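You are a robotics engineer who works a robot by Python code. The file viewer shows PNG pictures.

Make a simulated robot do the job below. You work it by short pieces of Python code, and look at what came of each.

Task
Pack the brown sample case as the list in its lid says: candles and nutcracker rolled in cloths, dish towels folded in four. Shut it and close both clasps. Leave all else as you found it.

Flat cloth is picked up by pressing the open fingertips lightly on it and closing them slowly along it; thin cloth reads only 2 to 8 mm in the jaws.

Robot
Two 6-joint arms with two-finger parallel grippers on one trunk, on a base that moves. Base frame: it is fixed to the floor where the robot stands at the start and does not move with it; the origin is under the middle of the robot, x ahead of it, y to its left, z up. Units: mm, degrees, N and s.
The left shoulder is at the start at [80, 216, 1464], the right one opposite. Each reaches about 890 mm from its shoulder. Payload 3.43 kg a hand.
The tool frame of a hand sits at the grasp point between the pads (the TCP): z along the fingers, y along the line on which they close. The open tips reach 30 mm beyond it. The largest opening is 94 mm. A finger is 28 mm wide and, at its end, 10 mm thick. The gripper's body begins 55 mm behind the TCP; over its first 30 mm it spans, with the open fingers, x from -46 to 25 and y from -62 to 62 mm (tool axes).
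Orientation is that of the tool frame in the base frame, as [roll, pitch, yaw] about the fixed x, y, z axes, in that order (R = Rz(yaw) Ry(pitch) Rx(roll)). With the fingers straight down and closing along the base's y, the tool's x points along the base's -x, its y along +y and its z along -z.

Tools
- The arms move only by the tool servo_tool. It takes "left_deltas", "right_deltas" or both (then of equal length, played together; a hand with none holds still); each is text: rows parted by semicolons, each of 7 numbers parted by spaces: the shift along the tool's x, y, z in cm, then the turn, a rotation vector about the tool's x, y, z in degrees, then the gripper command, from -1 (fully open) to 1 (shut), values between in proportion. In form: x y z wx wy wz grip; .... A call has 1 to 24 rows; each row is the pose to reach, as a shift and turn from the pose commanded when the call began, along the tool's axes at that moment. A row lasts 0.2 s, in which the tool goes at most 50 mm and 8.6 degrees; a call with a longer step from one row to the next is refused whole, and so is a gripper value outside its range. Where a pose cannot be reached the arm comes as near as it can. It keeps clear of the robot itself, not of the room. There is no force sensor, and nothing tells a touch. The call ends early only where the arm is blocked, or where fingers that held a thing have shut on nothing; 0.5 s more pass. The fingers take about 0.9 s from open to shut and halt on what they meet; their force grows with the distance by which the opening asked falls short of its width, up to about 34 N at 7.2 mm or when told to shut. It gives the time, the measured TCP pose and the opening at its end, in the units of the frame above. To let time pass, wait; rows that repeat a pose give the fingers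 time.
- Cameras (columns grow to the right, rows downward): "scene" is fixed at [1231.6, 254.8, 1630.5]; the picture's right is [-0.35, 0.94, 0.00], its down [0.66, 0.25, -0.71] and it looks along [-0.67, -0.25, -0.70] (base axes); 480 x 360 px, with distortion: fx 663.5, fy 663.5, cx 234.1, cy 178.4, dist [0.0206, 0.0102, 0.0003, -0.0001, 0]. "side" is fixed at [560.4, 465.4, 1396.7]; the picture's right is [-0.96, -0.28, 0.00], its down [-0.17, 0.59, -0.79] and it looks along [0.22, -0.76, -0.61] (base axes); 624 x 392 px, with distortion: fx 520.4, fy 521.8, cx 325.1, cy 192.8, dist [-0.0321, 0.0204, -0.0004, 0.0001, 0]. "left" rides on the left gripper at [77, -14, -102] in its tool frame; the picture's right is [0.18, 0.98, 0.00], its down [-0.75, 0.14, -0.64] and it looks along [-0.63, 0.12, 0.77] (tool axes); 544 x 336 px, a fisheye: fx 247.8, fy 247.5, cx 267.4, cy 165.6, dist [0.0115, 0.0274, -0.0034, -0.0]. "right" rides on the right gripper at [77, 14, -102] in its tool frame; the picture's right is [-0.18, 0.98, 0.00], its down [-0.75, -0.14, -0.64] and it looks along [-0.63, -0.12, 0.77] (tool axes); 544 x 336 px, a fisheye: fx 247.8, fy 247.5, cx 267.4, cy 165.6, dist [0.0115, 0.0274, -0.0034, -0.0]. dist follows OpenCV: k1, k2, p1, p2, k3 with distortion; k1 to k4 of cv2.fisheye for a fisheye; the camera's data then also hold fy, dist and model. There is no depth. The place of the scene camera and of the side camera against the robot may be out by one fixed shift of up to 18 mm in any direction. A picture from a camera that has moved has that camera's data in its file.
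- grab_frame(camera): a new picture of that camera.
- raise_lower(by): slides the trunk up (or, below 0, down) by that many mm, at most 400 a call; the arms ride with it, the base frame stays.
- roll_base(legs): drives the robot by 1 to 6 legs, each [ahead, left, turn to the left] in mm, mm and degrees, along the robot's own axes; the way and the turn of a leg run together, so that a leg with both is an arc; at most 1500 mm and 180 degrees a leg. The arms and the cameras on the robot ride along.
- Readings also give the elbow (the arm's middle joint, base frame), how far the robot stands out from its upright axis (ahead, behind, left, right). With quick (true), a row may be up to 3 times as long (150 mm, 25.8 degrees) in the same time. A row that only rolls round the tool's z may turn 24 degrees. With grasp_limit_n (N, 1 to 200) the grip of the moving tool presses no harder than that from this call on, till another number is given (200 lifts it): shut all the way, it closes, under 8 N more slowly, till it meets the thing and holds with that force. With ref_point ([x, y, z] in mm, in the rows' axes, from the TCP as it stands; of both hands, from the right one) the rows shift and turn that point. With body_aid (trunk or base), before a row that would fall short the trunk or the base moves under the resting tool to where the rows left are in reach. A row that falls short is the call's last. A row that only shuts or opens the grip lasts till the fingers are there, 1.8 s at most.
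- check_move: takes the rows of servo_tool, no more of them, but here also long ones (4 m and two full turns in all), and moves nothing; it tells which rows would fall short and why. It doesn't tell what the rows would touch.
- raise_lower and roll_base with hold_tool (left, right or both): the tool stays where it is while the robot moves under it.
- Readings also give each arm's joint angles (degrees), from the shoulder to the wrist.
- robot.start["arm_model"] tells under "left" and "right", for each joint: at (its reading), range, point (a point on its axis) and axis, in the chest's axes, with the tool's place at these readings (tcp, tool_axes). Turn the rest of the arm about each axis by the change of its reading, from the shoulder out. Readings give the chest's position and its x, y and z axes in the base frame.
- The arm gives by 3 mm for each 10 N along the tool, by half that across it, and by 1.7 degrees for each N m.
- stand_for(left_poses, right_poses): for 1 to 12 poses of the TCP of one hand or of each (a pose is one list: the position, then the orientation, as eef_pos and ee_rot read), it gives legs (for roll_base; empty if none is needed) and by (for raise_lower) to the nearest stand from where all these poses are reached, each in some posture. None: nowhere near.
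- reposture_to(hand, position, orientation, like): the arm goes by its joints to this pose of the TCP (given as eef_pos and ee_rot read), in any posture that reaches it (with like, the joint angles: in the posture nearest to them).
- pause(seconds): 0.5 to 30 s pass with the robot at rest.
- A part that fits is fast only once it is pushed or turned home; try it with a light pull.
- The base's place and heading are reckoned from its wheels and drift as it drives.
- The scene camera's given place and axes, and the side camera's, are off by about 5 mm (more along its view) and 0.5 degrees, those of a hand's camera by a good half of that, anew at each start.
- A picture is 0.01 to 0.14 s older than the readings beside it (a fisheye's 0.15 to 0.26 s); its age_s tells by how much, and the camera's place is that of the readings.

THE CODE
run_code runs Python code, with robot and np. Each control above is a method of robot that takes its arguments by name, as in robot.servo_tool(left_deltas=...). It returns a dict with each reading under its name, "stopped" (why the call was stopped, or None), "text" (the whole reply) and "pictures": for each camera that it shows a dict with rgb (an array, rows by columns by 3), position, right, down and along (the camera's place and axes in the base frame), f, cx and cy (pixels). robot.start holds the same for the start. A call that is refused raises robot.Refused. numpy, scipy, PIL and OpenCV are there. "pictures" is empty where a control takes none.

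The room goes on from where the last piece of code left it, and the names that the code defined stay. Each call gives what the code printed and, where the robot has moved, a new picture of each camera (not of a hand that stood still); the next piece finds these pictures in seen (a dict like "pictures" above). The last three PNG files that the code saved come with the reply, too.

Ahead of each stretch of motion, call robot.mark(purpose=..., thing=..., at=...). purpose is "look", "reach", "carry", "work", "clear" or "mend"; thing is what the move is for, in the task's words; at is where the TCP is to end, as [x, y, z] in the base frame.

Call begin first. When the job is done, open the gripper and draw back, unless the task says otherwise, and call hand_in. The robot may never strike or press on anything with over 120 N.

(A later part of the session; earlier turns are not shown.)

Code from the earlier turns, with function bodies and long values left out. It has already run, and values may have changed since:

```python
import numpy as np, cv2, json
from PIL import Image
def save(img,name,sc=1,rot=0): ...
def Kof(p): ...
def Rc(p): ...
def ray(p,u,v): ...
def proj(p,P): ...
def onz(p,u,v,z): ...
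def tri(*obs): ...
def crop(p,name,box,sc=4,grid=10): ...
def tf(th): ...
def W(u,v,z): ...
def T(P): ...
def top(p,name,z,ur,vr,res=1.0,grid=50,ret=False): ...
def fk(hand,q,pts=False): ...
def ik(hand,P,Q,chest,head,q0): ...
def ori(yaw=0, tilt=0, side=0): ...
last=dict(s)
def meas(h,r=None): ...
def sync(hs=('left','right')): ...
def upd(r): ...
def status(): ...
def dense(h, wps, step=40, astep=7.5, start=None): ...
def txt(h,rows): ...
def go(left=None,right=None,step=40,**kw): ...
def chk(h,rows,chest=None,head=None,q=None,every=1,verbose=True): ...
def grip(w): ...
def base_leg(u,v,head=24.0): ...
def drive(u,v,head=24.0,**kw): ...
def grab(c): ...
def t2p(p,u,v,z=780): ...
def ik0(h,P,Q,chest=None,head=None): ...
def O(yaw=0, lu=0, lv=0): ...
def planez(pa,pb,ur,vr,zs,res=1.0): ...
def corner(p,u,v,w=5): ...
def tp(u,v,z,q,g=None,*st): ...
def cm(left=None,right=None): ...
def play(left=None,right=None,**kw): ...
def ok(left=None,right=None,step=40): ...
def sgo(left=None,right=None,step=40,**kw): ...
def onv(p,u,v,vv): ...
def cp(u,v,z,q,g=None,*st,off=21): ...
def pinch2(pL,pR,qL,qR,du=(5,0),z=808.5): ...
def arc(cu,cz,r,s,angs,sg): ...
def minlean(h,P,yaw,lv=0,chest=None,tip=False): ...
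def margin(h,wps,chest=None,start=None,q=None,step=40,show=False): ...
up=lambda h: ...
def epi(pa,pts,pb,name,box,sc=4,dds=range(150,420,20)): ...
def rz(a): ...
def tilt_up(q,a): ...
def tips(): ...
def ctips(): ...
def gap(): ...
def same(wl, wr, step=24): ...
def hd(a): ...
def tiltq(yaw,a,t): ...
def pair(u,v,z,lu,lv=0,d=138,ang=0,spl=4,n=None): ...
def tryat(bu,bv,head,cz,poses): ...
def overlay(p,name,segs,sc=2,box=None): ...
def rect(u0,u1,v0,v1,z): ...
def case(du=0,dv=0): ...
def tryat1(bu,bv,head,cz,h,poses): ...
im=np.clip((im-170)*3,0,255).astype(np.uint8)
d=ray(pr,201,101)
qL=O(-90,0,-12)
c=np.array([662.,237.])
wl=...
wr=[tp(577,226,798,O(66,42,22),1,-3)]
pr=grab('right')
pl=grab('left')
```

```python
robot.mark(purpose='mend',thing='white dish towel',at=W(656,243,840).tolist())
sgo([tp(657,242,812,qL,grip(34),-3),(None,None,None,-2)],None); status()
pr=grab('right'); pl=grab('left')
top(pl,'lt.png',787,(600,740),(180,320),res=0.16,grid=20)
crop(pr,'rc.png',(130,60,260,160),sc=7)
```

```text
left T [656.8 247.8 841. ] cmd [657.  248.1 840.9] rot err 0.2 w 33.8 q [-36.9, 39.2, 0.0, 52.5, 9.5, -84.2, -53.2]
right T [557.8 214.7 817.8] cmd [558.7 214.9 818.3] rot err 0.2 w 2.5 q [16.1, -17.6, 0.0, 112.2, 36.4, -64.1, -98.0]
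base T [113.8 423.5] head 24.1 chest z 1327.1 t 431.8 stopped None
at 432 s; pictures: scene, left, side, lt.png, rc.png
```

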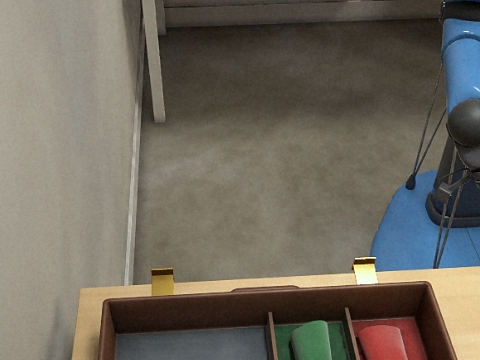

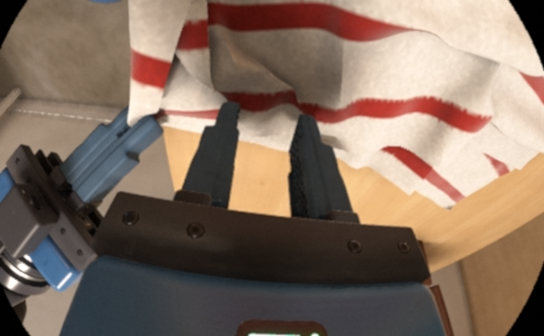

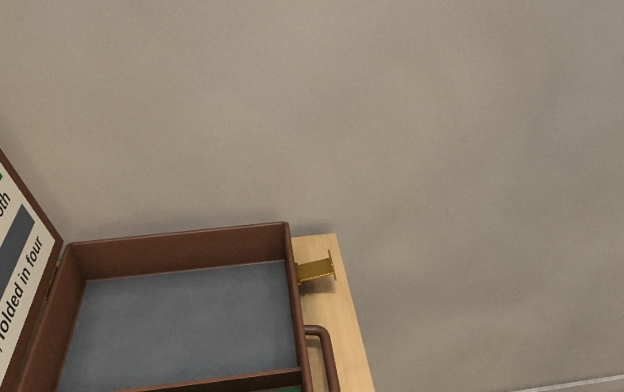

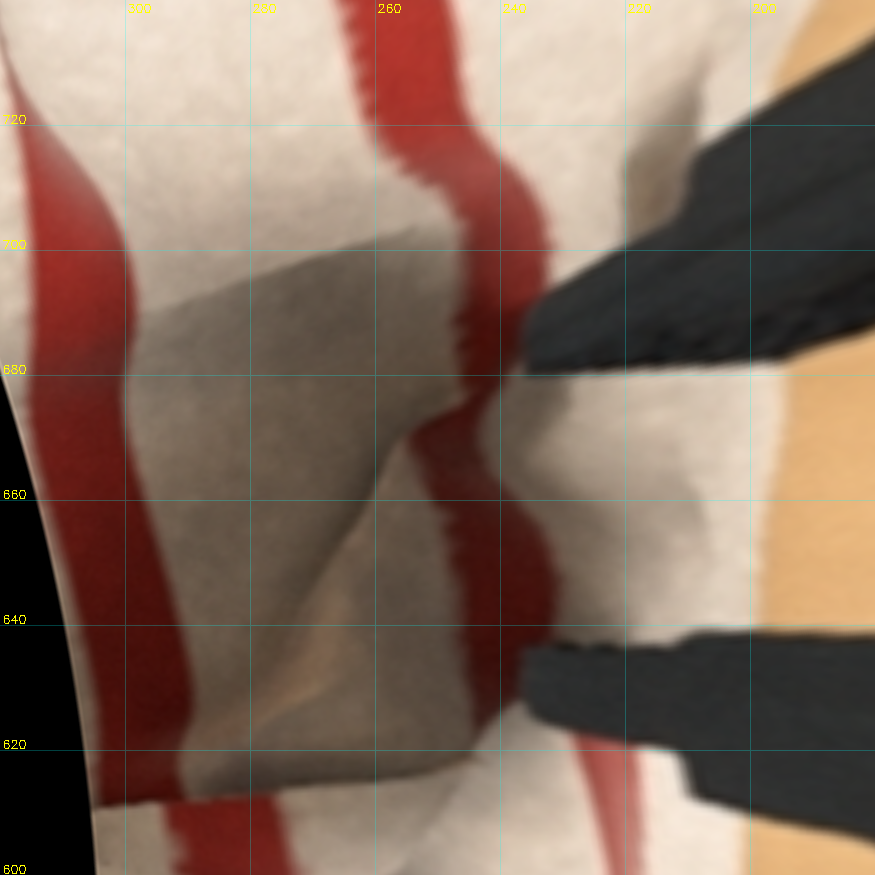

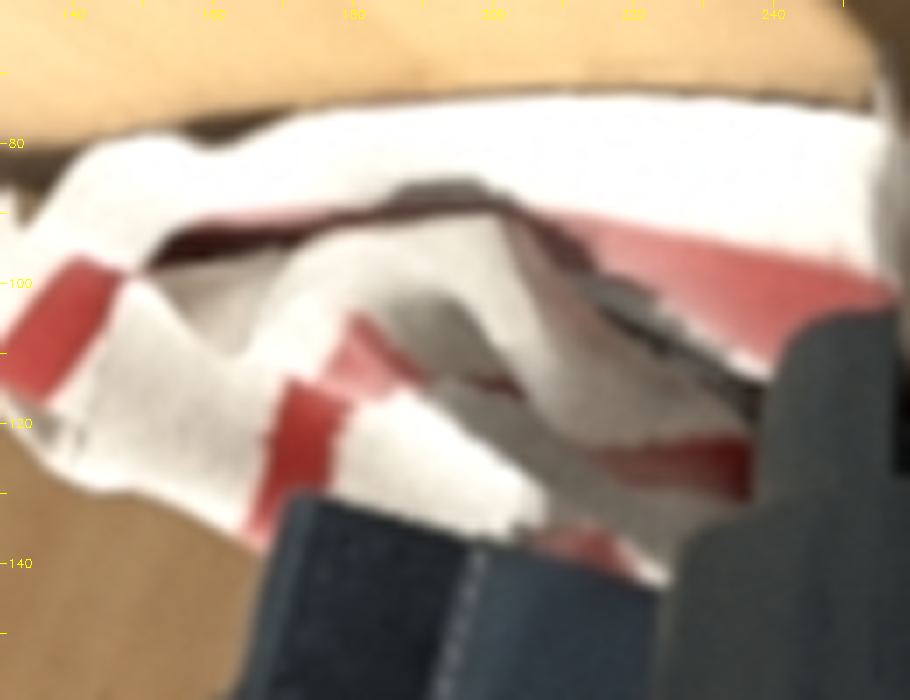

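```python
qL=O(-90,0,-8); c=np.array([661.,231.])
robot.mark(purpose='reach',thing='white dish towel',at=W(*c,810).tolist())
wl=[tp(*c,797,qL,grip(30),-2),tp(*c,781.8,qL,None,-2),(None,None,None,-1),tp(*c,781.3,qL,1,-6),(None,None,1,-2)]
print(margin('left',wl))
sgo(wl,None,grasp_limit_n=200); status()
robot.mark(purpose='carry',thing='white dish towel',at=W(670,262,870).tolist())
sgo([tp(668,262,842,qL,1,-4)],None); status()
pr=grab('right'); pl=grab('left')
save(np.vstack([pl['rgb'],pr['rgb']]),'lr.png',2)
```

```text
{'n': 13, 'err': np.float64(0.0), 'j4': (np.float64(31.2), np.float64(45.4)), 'j6': (np.float64(-81.7), np.float64(-74.0)), 'j5': (np.float64(6.4), np.float64(8.0)), 'j7': (np.float64(-52.9), np.float64(-52.3)), 'end': [-38.8, 47.7, 0.0, 31.2, 6.5, -74.0, -52.8]}
left T [661.4 233.3 815.5] cmd [661.  235.1 810.5] rot err 0.2 w 0.0 q [-38.8, 47.9, 0.0, 31.8, 6.4, -74.9, -52.5]
right T [557.3 214.9 818. ] cmd [558.7 214.9 818.3] rot err 0.2 w 2.5 q [16.0, -17.6, 0.0, 112.1, 36.3, -64.0, -98.0]
base T [113.8 423.5] head 24.1 chest z 1327.1 t 435.3 stopped None
left T [667.1 265.9 871.4] cmd [668.  266.1 871.2] rot err 0.1 w 0.0 q [-35.9, 40.4, 0.0, 56.1, 6.4, -91.8, -53.4]
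right T [557.6 214.7 817.8] cmd [558.7 214.9 818.3] rot err 0.2 w 2.5 q [16.0, -17.6, 0.0, 112.2, 36.4, -64.1, -98.0]
base T [113.8 423.5] head 24.1 chest z 1327.2 t 436.7 stopped None
at 437 s; pictures: scene, left, side, lr.png
```

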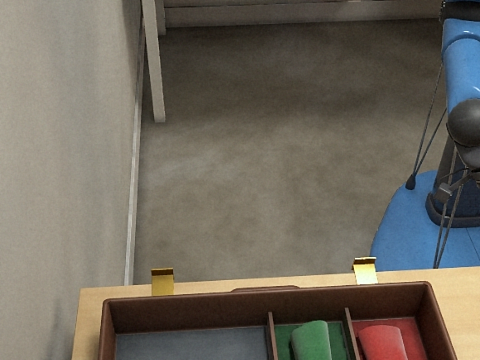

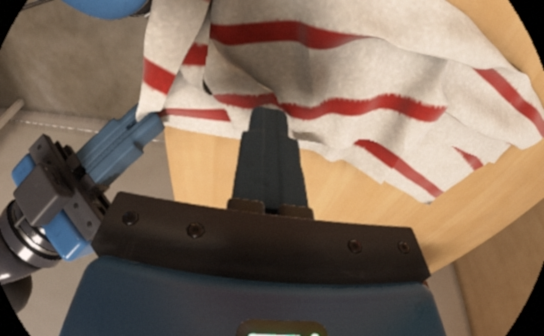

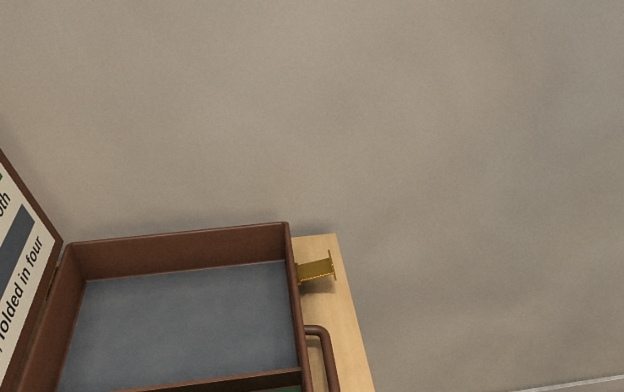

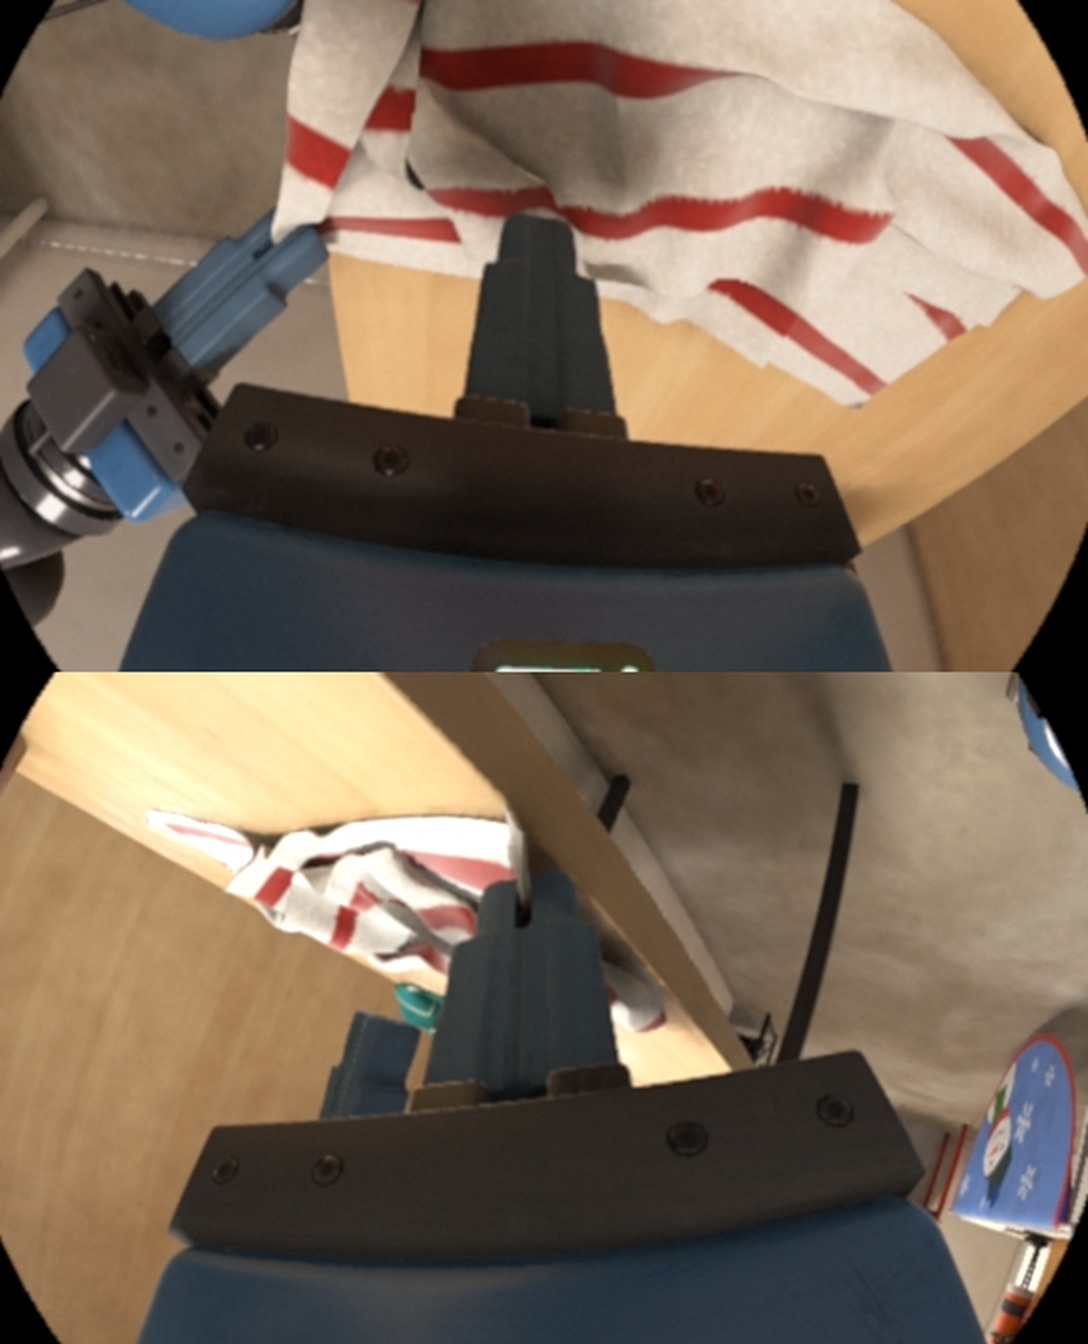

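```python
qL=O(-84,0,-8); c=np.array([668.,231.])
robot.mark(purpose='mend',thing='white dish towel',at=W(*c,811).tolist())
wl=[tp(668,240,815,qL,grip(56),-5),tp(*c,796,qL,None,-2),tp(*c,783,qL,None,-2),(None,None,None,-1)]
print(margin('left',wl))
sgo(wl,None,grasp_limit_n=200); status()
pl=grab('left'); pr=grab('right')
crop(pl,'lc.png',(170,50,380,200),sc=5)
crop(pr,'rc.png',(130,50,260,160),sc=7)
```

```text
{'n': 10, 'err': np.float64(0.0), 'j4': (np.float64(26.4), np.float64(53.3)), 'j6': (np.float64(-89.9), np.float64(-71.8)), 'j5': (np.float64(6.4), np.float64(6.6)), 'j7': (np.float64(-52.3), np.float64(-46.9)), 'end': [-38.4, 50.3, 0.0, 26.4, 6.6, -71.8, -47.5]}
left T [667.8 234.5 814.6] cmd [668.  235.1 812.2] rot err 0.2 w 55.6 q [-38.3, 49.5, 0.0, 28.4, 6.5, -72.9, -47.4]
right T [557.2 215.  818. ] cmd [558.7 214.9 818.3] rot err 0.2 w 2.5 q [16.0, -17.6, 0.0, 112.2, 36.4, -64.1, -98.0]
base T [113.8 423.5] head 24.1 chest z 1327.2 t 438.9 stopped None
at 439 s; pictures: scene, left, side, lc.png, rc.png
```

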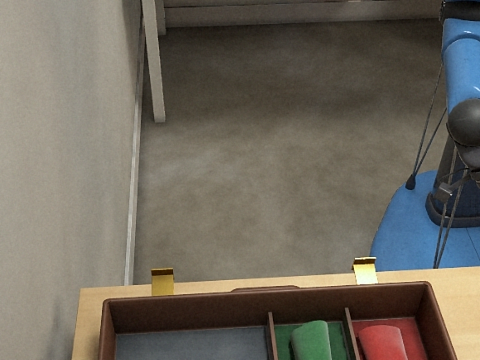

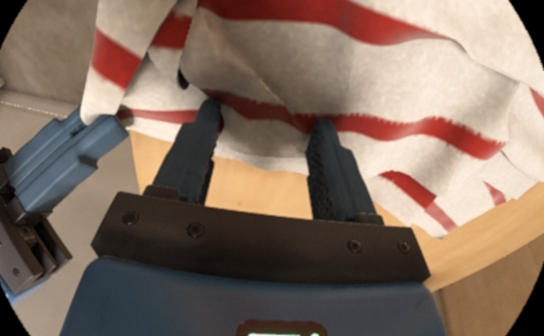

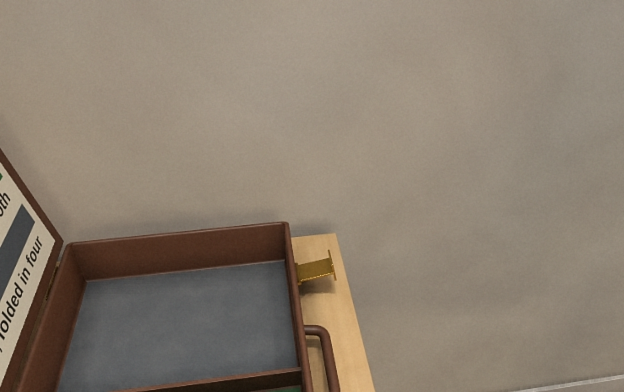

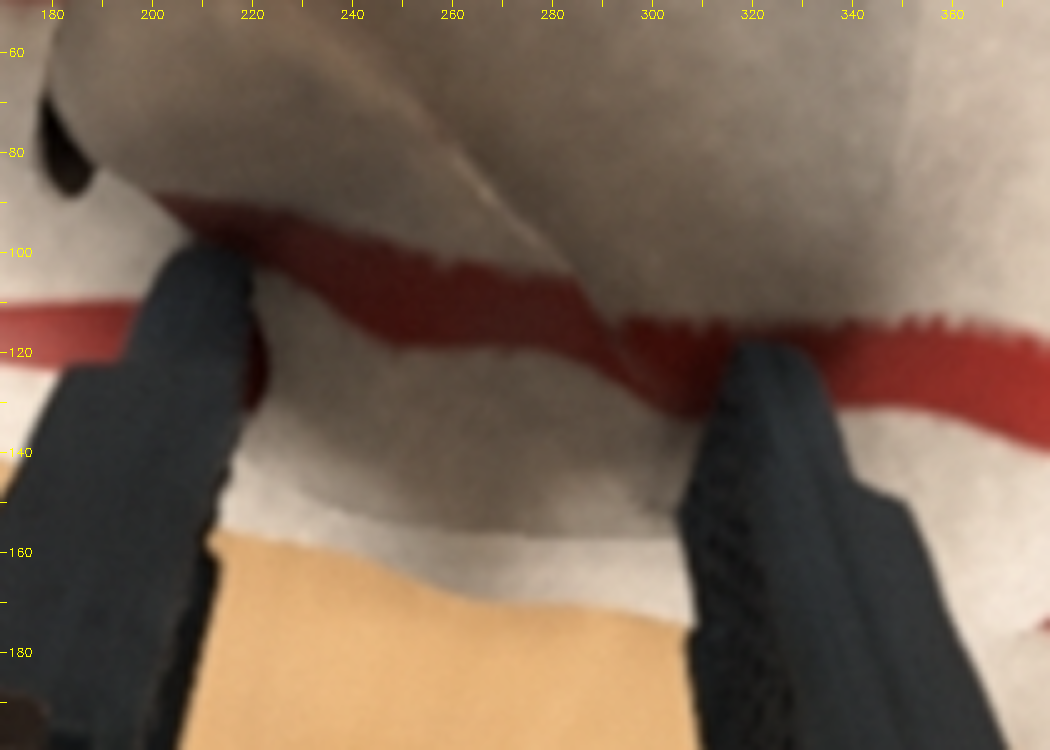

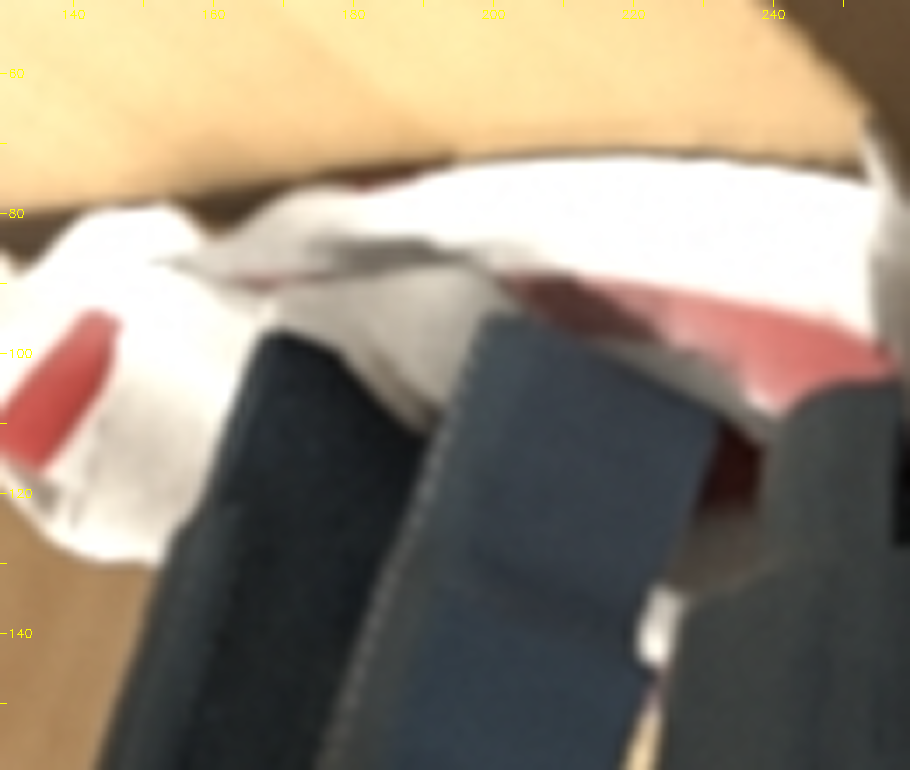

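```python
sgo([tp(665,231,783,qL,1,-9),(None,None,1,-2)],None,grasp_limit_n=200); status()
if last['left_width']>1:
    robot.mark(purpose='carry',thing='white dish towel',at=W(670,262,870).tolist())
    sgo([tp(668,262,846,qL,1,-4)],None); status()
pr=grab('right'); pl=grab('left')
save(np.vstack([pl['rgb'],pr['rgb']]),'lr.png',2)
```

```text
left T [666.2 234.  815.9] cmd [665.  235.1 812.2] rot err 0.5 w 8.8 q [-38.4, 48.2, 0.0, 31.3, 6.5, -74.1, -46.9]
right T [557.4 214.9 818. ] cmd [558.7 214.9 818.3] rot err 0.2 w 2.5 q [16.0, -17.6, 0.0, 112.2, 36.4, -64.1, -98.0]
base T [113.8 423.5] head 24.1 chest z 1327.1 t 448.1 stopped None
left T [667.4 266.2 875.4] cmd [668.  266.1 875.2] rot err 0.2 w 3.4 q [-35.9, 40.3, 0.0, 57.1, 6.5, -92.5, -47.4]
right T [557.7 214.6 817.8] cmd [558.7 214.9 818.3] rot err 0.2 w 2.5 q [16.1, -17.6, 0.0, 112.2, 36.4, -64.1, -98.0]
base T [113.8 423.5] head 24.1 chest z 1327.1 t 449.5 stopped None
at 450 s; pictures: scene, left, side, lr.png
```

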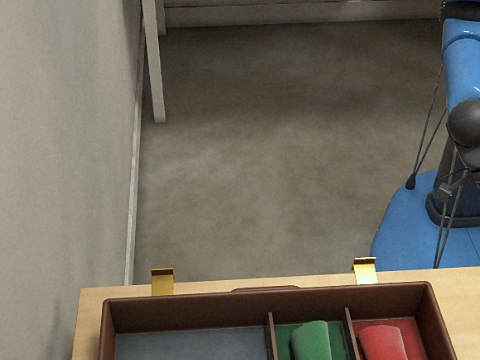

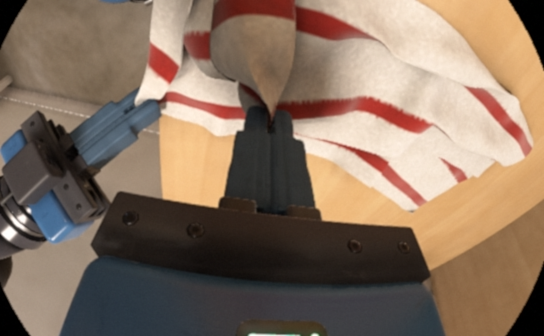

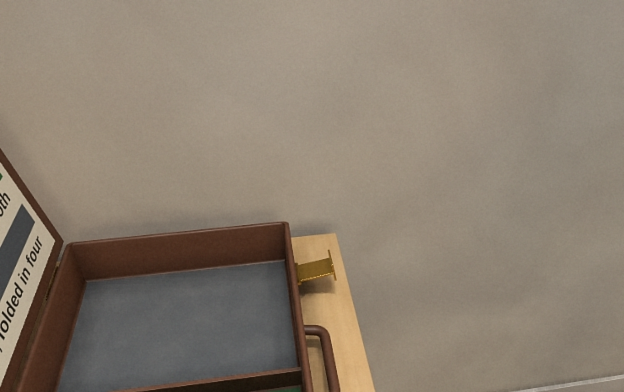

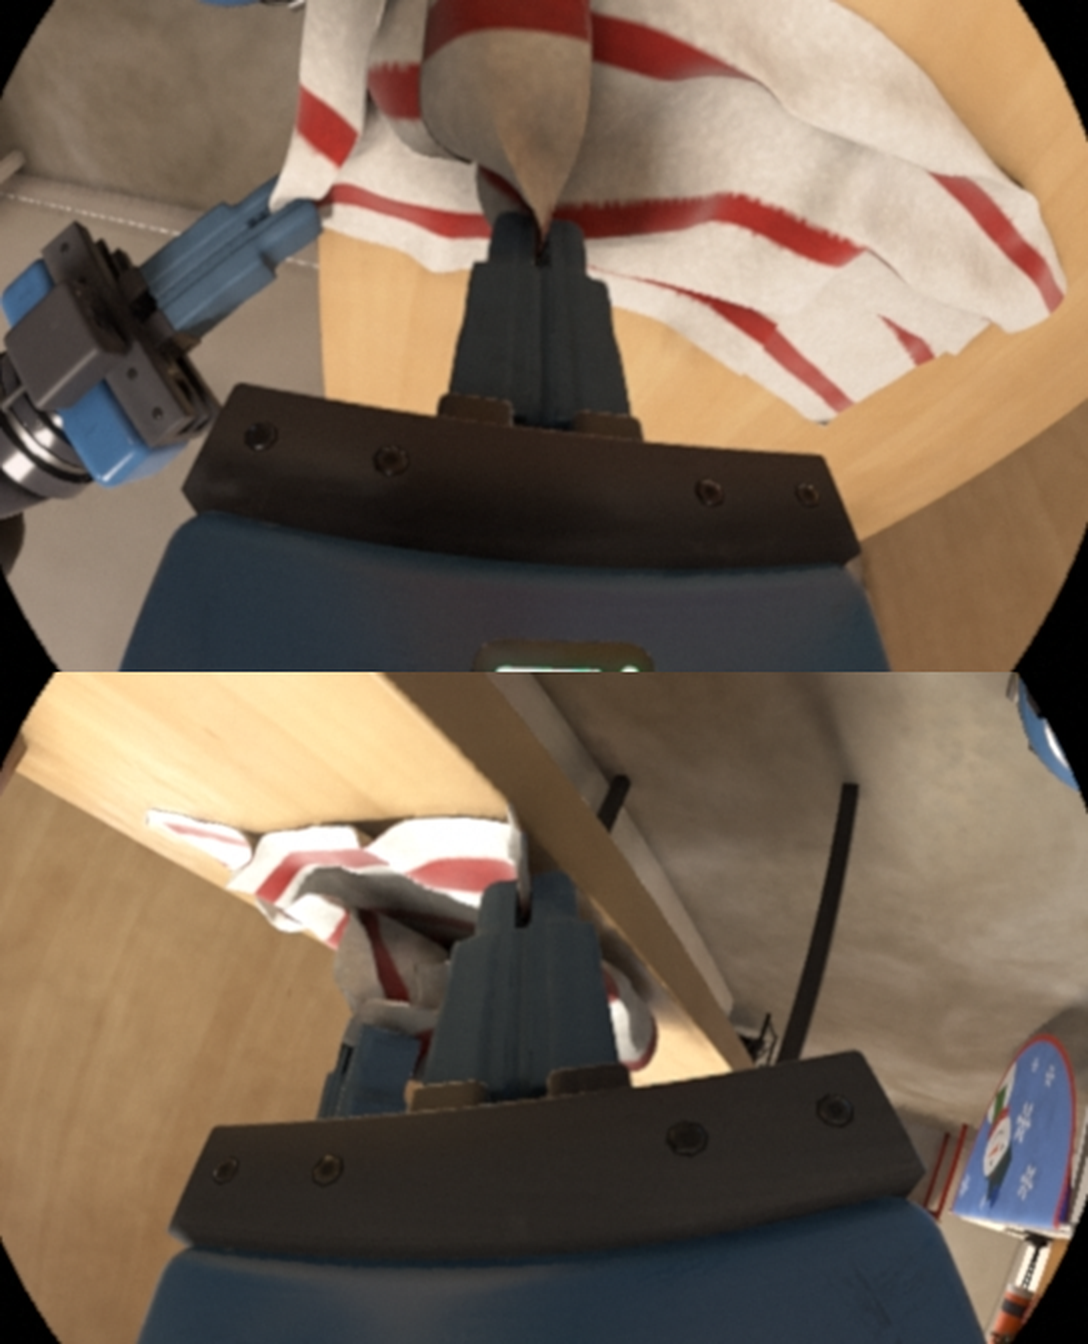

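```python
robot.mark(purpose='carry',thing='white dish towel',at=W(720,550,1330).tolist())
wl=[tp(690,370,915,O(-40,8,-4),1),tp(705,480,1010,O(25,22,0),1),tp(715,548,1085,O(90,38,0),1)]
wr=[tp(615,245,870,O(72,36,14),1),tp(680,275,990,O(82,34,6),1),tp(715,290,1085,O(90,38,0),1)]
wl,wr=same(wl,wr,step=30)
print(margin('right',wr),margin('left',wl))
sgo(wl,wr)
upd(robot.raise_lower(by=175)); sync()
wl,wr=same([tp(740,553,1320,O(90,52,-4),1)],[tp(740,287,1320,O(90,52,4),1)])
sgo(wl,wr); status(); print(gap())
pr=grab('right'); pl=grab('left')
save(np.vstack([pl['rgb'],pr['rgb']]),'lr.png',2)
```

```text
{'n': 24, 'err': np.float64(0.0), 'j4': (np.float64(114.4), np.float64(125.2)), 'j6': (np.float64(-111.6), np.float64(-65.8)), 'j5': (np.float64(-8.3), np.float64(32.4)), 'j7': (np.float64(-93.6), np.float64(-74.9)), 'end': [-12.5, 25.5, 0.0, 123.6, -8.3, -111.6, -83.1]} {'n': 24, 'err': np.float64(0.0), 'j4': (np.float64(62.6), np.float64(123.2)), 'j6': (np.float64(-115.0), np.float64(-95.2)), 'j5': (np.float64(-8.8), np.float64(5.6)), 'j7': (np.float64(-41.3), np.float64(97.4)), 'end': [-13.5, 25.7, 0.0, 123.2, -8.8, -111.5, 97.4]}
left T [ 716.3  555.4 1338.4] cmd [ 716.8  555.1 1338.1] rot err 0.2 w 3.3 q [-10.6, 26.5, 0.0, 128.0, -4.7, -102.3, 95.7]
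right T [ 716.6  285.4 1339.3] cmd [ 716.8  284.9 1338.1] rot err 0.2 w 2.5 q [-10.4, 26.8, 0.0, 127.8, -4.2, -102.7, -84.8]
base T [113.8 423.5] head 24.1 chest z 1501.4 t 460.0 stopped None
(266.0, 266.0)
at 462 s; pictures: scene, right, left, side, lr.png
```

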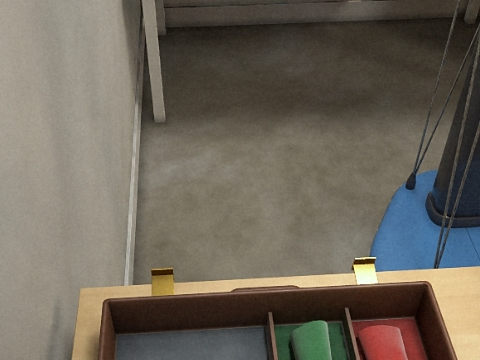

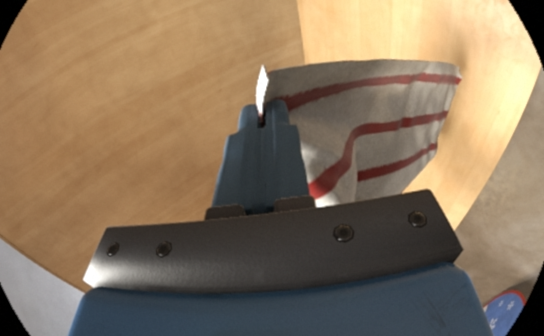

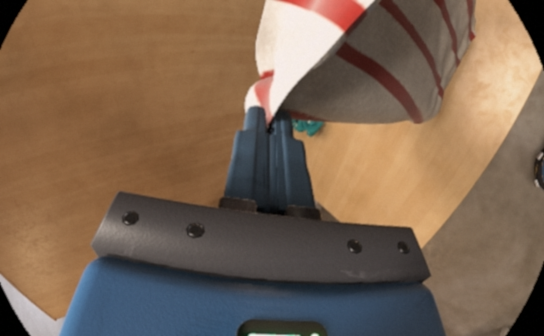

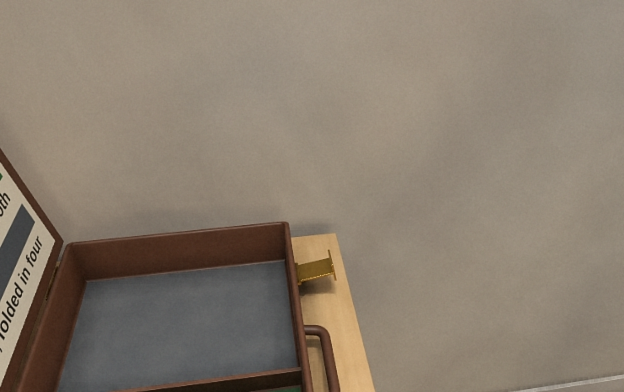

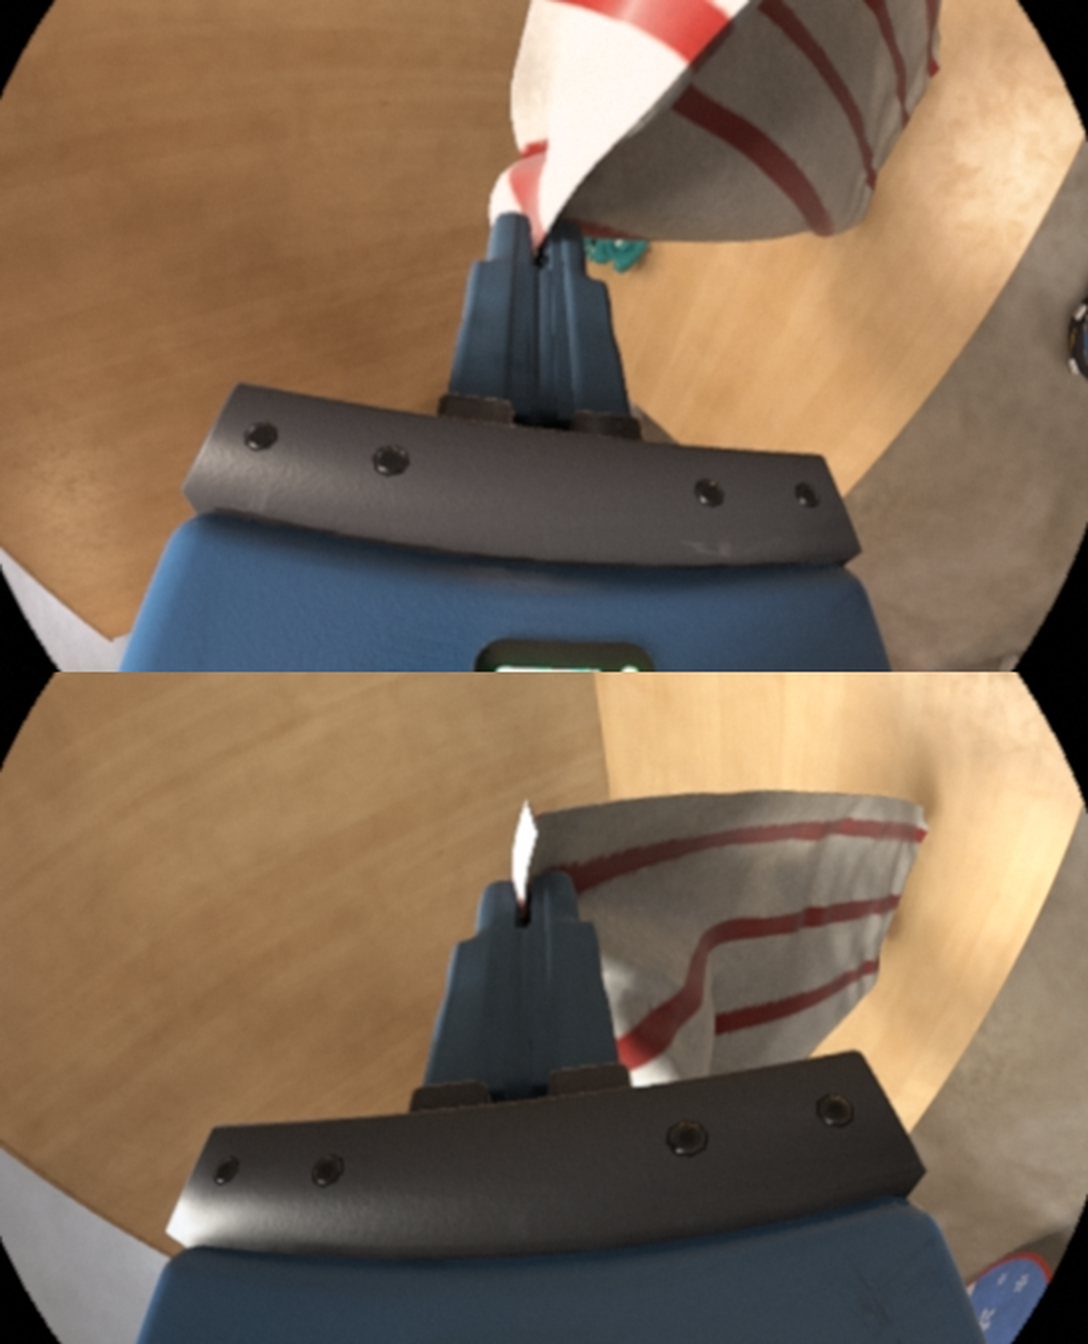

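```python
robot.mark(purpose='carry',thing='white dish towel',at=W(930,470,1340).tolist())
drive(290,325)
def two(u,v,z,lu,d,yl=90,yr=90,spl=4,n=None,dzl=0,dul=0):
    st=() if n is None else (-n,)
    return tp(u+dul,v+d/2,z+dzl,O(yl,lu,-spl),None,*st),tp(u,v-d/2,z,O(yr,lu,spl),None,*st)
for d in (280,288):
    l,r=two(930,325,1320,52,d,n=2); sgo([l,(None,None,None,-1)],[r]); g=gap(); print(g)
    if g[1]-g[0]>1.2: break
pr=grab('right'); pl=grab('left')
save(np.vstack([pl['rgb'],pr['rgb']]),'lr.png',2)
```

```text
(280.5, 280.0)
(287.1, 288.0)
at 471 s; pictures: scene, right, left, side, lr.png
```

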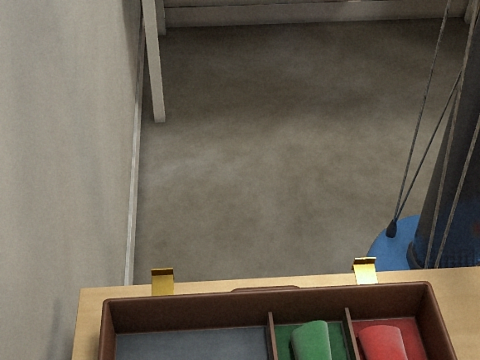

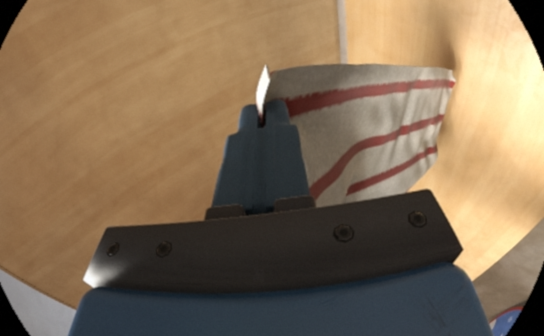

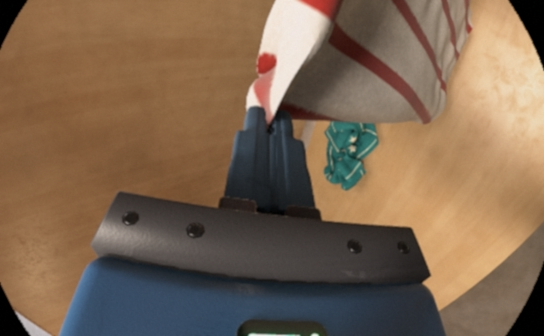

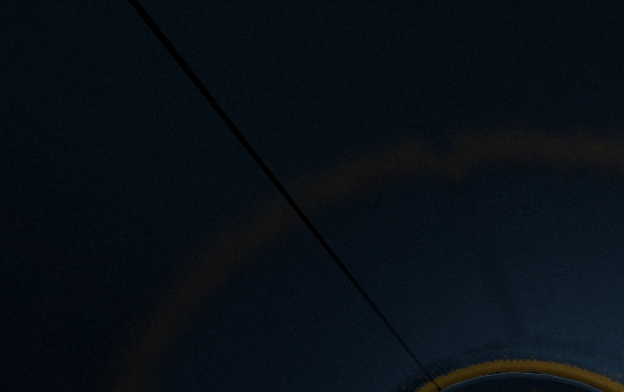

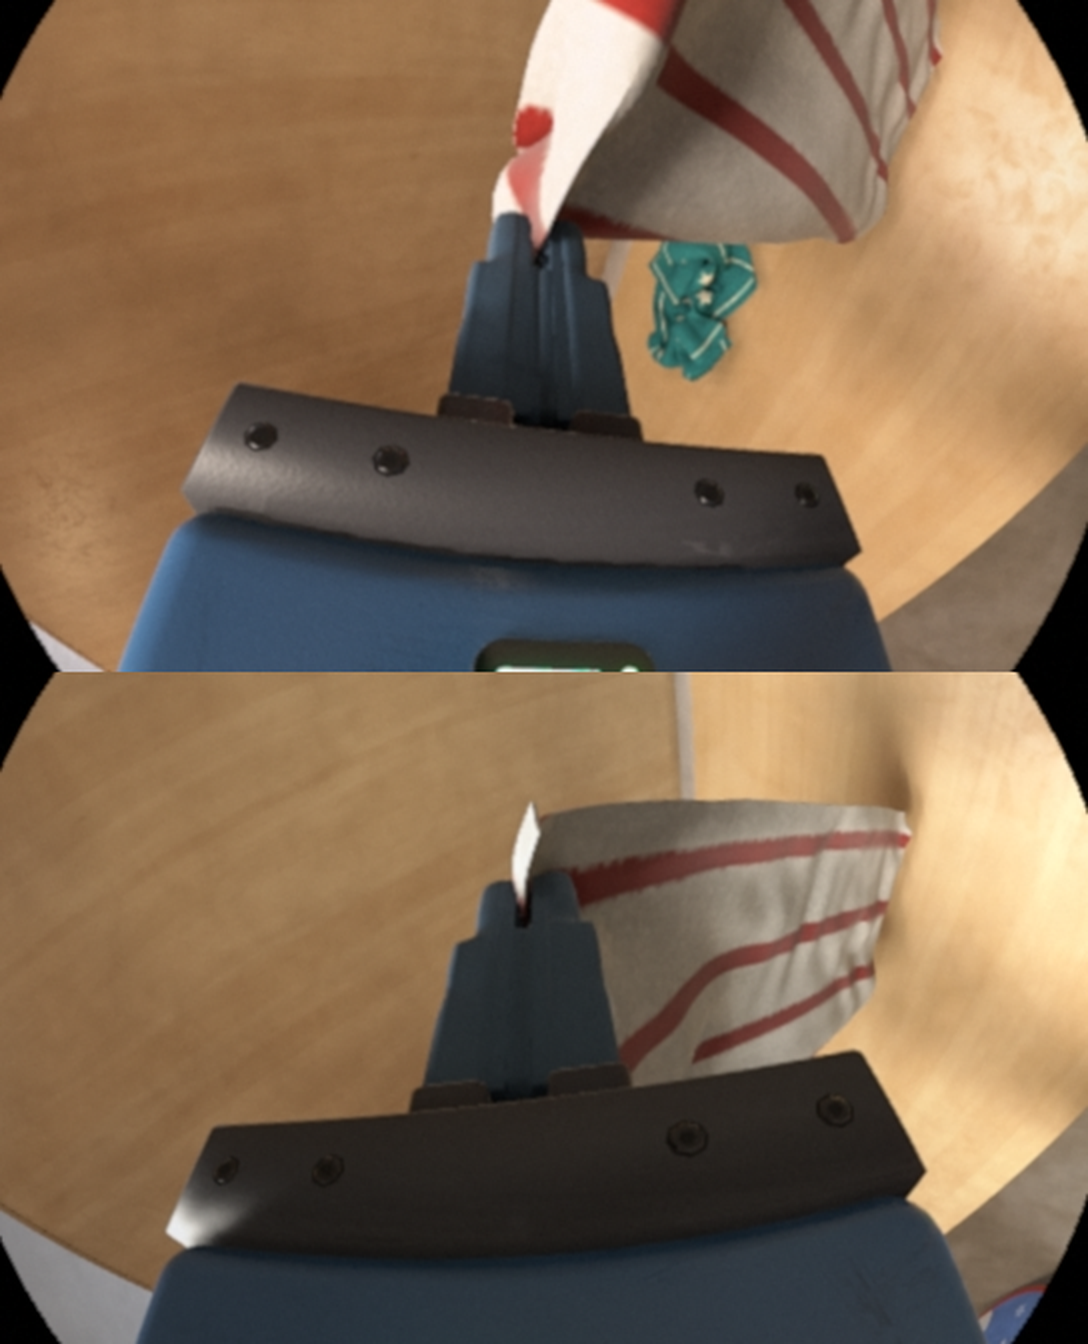

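```python
robot.mark(purpose='carry',thing='white dish towel',at=W(1140,470,1290).tolist())
l,r=two(1160,325,1305,58,287,dzl=-35)
wl,wr=same([l],[r],step=30); print(margin('right',wr),margin('left',wl))
sgo(wl+[(None,None,None,-2)],wr); status(); print(gap())
pr=grab('right'); pl=grab('left')
save(np.vstack([pl['rgb'],pr['rgb']]),'lr.png',2)
```

```text
{'n': 8, 'err': np.float64(0.0), 'j4': (np.float64(70.0), np.float64(119.2)), 'j6': (np.float64(-96.3), np.float64(-62.4)), 'j5': (np.float64(-2.6), np.float64(-0.9)), 'j7': (np.float64(-86.6), np.float64(-85.3)), 'end': [-5.6, 50.5, 0.0, 70.0, -0.9, -62.4, -86.6]} {'n': 8, 'err': np.float64(0.0), 'j4': (np.float64(68.1), np.float64(119.1)), 'j6': (np.float64(-95.6), np.float64(-58.1)), 'j5': (np.float64(-1.9), np.float64(-0.4)), 'j7': (np.float64(92.9), np.float64(94.3)), 'end': [-5.2, 48.0, 0.0, 68.1, -0.4, -58.1, 92.9]}
left T [1133.5  471.  1286.2] cmd [1135.   470.6 1285.6] rot err 0.1 w 3.3 q [-5.2, 47.8, 0.0, 68.8, -0.5, -58.4, 93.0]
right T [1133.5  179.8 1322. ] cmd [1135.   179.4 1320.6] rot err 0.1 w 2.5 q [-5.6, 50.3, 0.0, 70.6, -0.9, -62.8, -86.5]
base T [287.3 318.4] head 24.1 chest z 1501.5 t 474.2 stopped None
(289.3, 289.1)
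at 476 s; pictures: scene, right, left, side, lr.png
```

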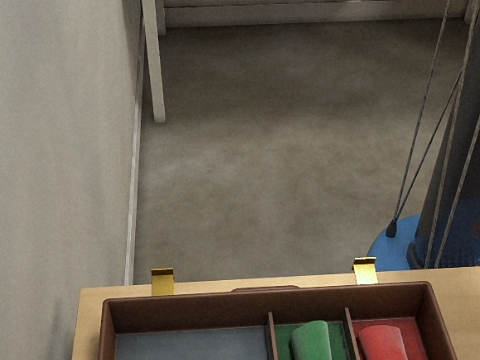

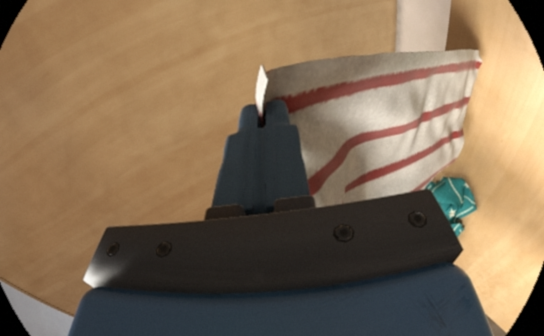

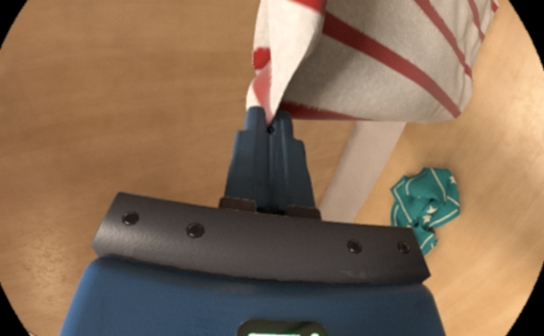

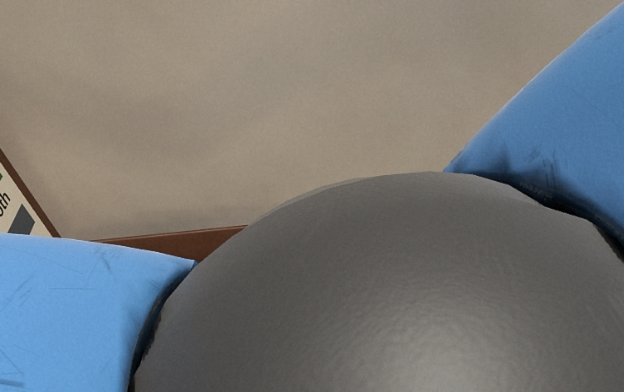

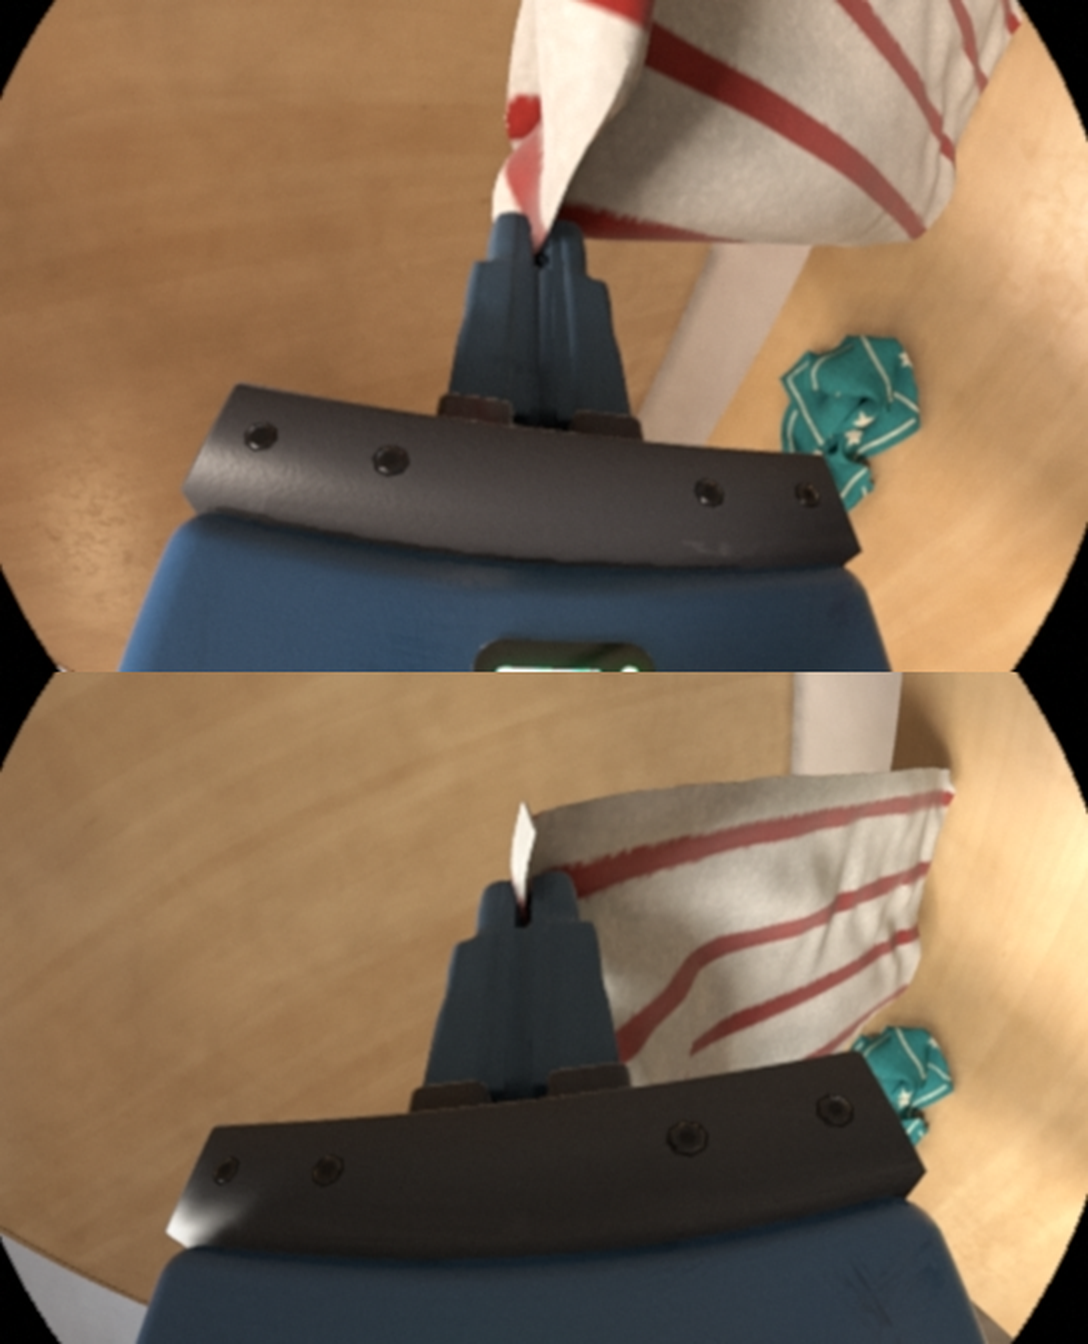

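```python
for d in (297,305,311):
    l,r=two(1160,325,1300,58,d,dzl=-30,n=1); sgo([l,(None,None,None,-1)],[r]); g=gap(); print(d,g)
    if g[1]-g[0]>1.0: break
pr=grab('right'); pl=grab('left')
save(np.vstack([pl['rgb'],pr['rgb']]),'lr.png',2)
```

```text
297 (298.5, 298.5)
305 (304.4, 306.5)
at 481 s; pictures: scene, right, left, side, lr.png
```

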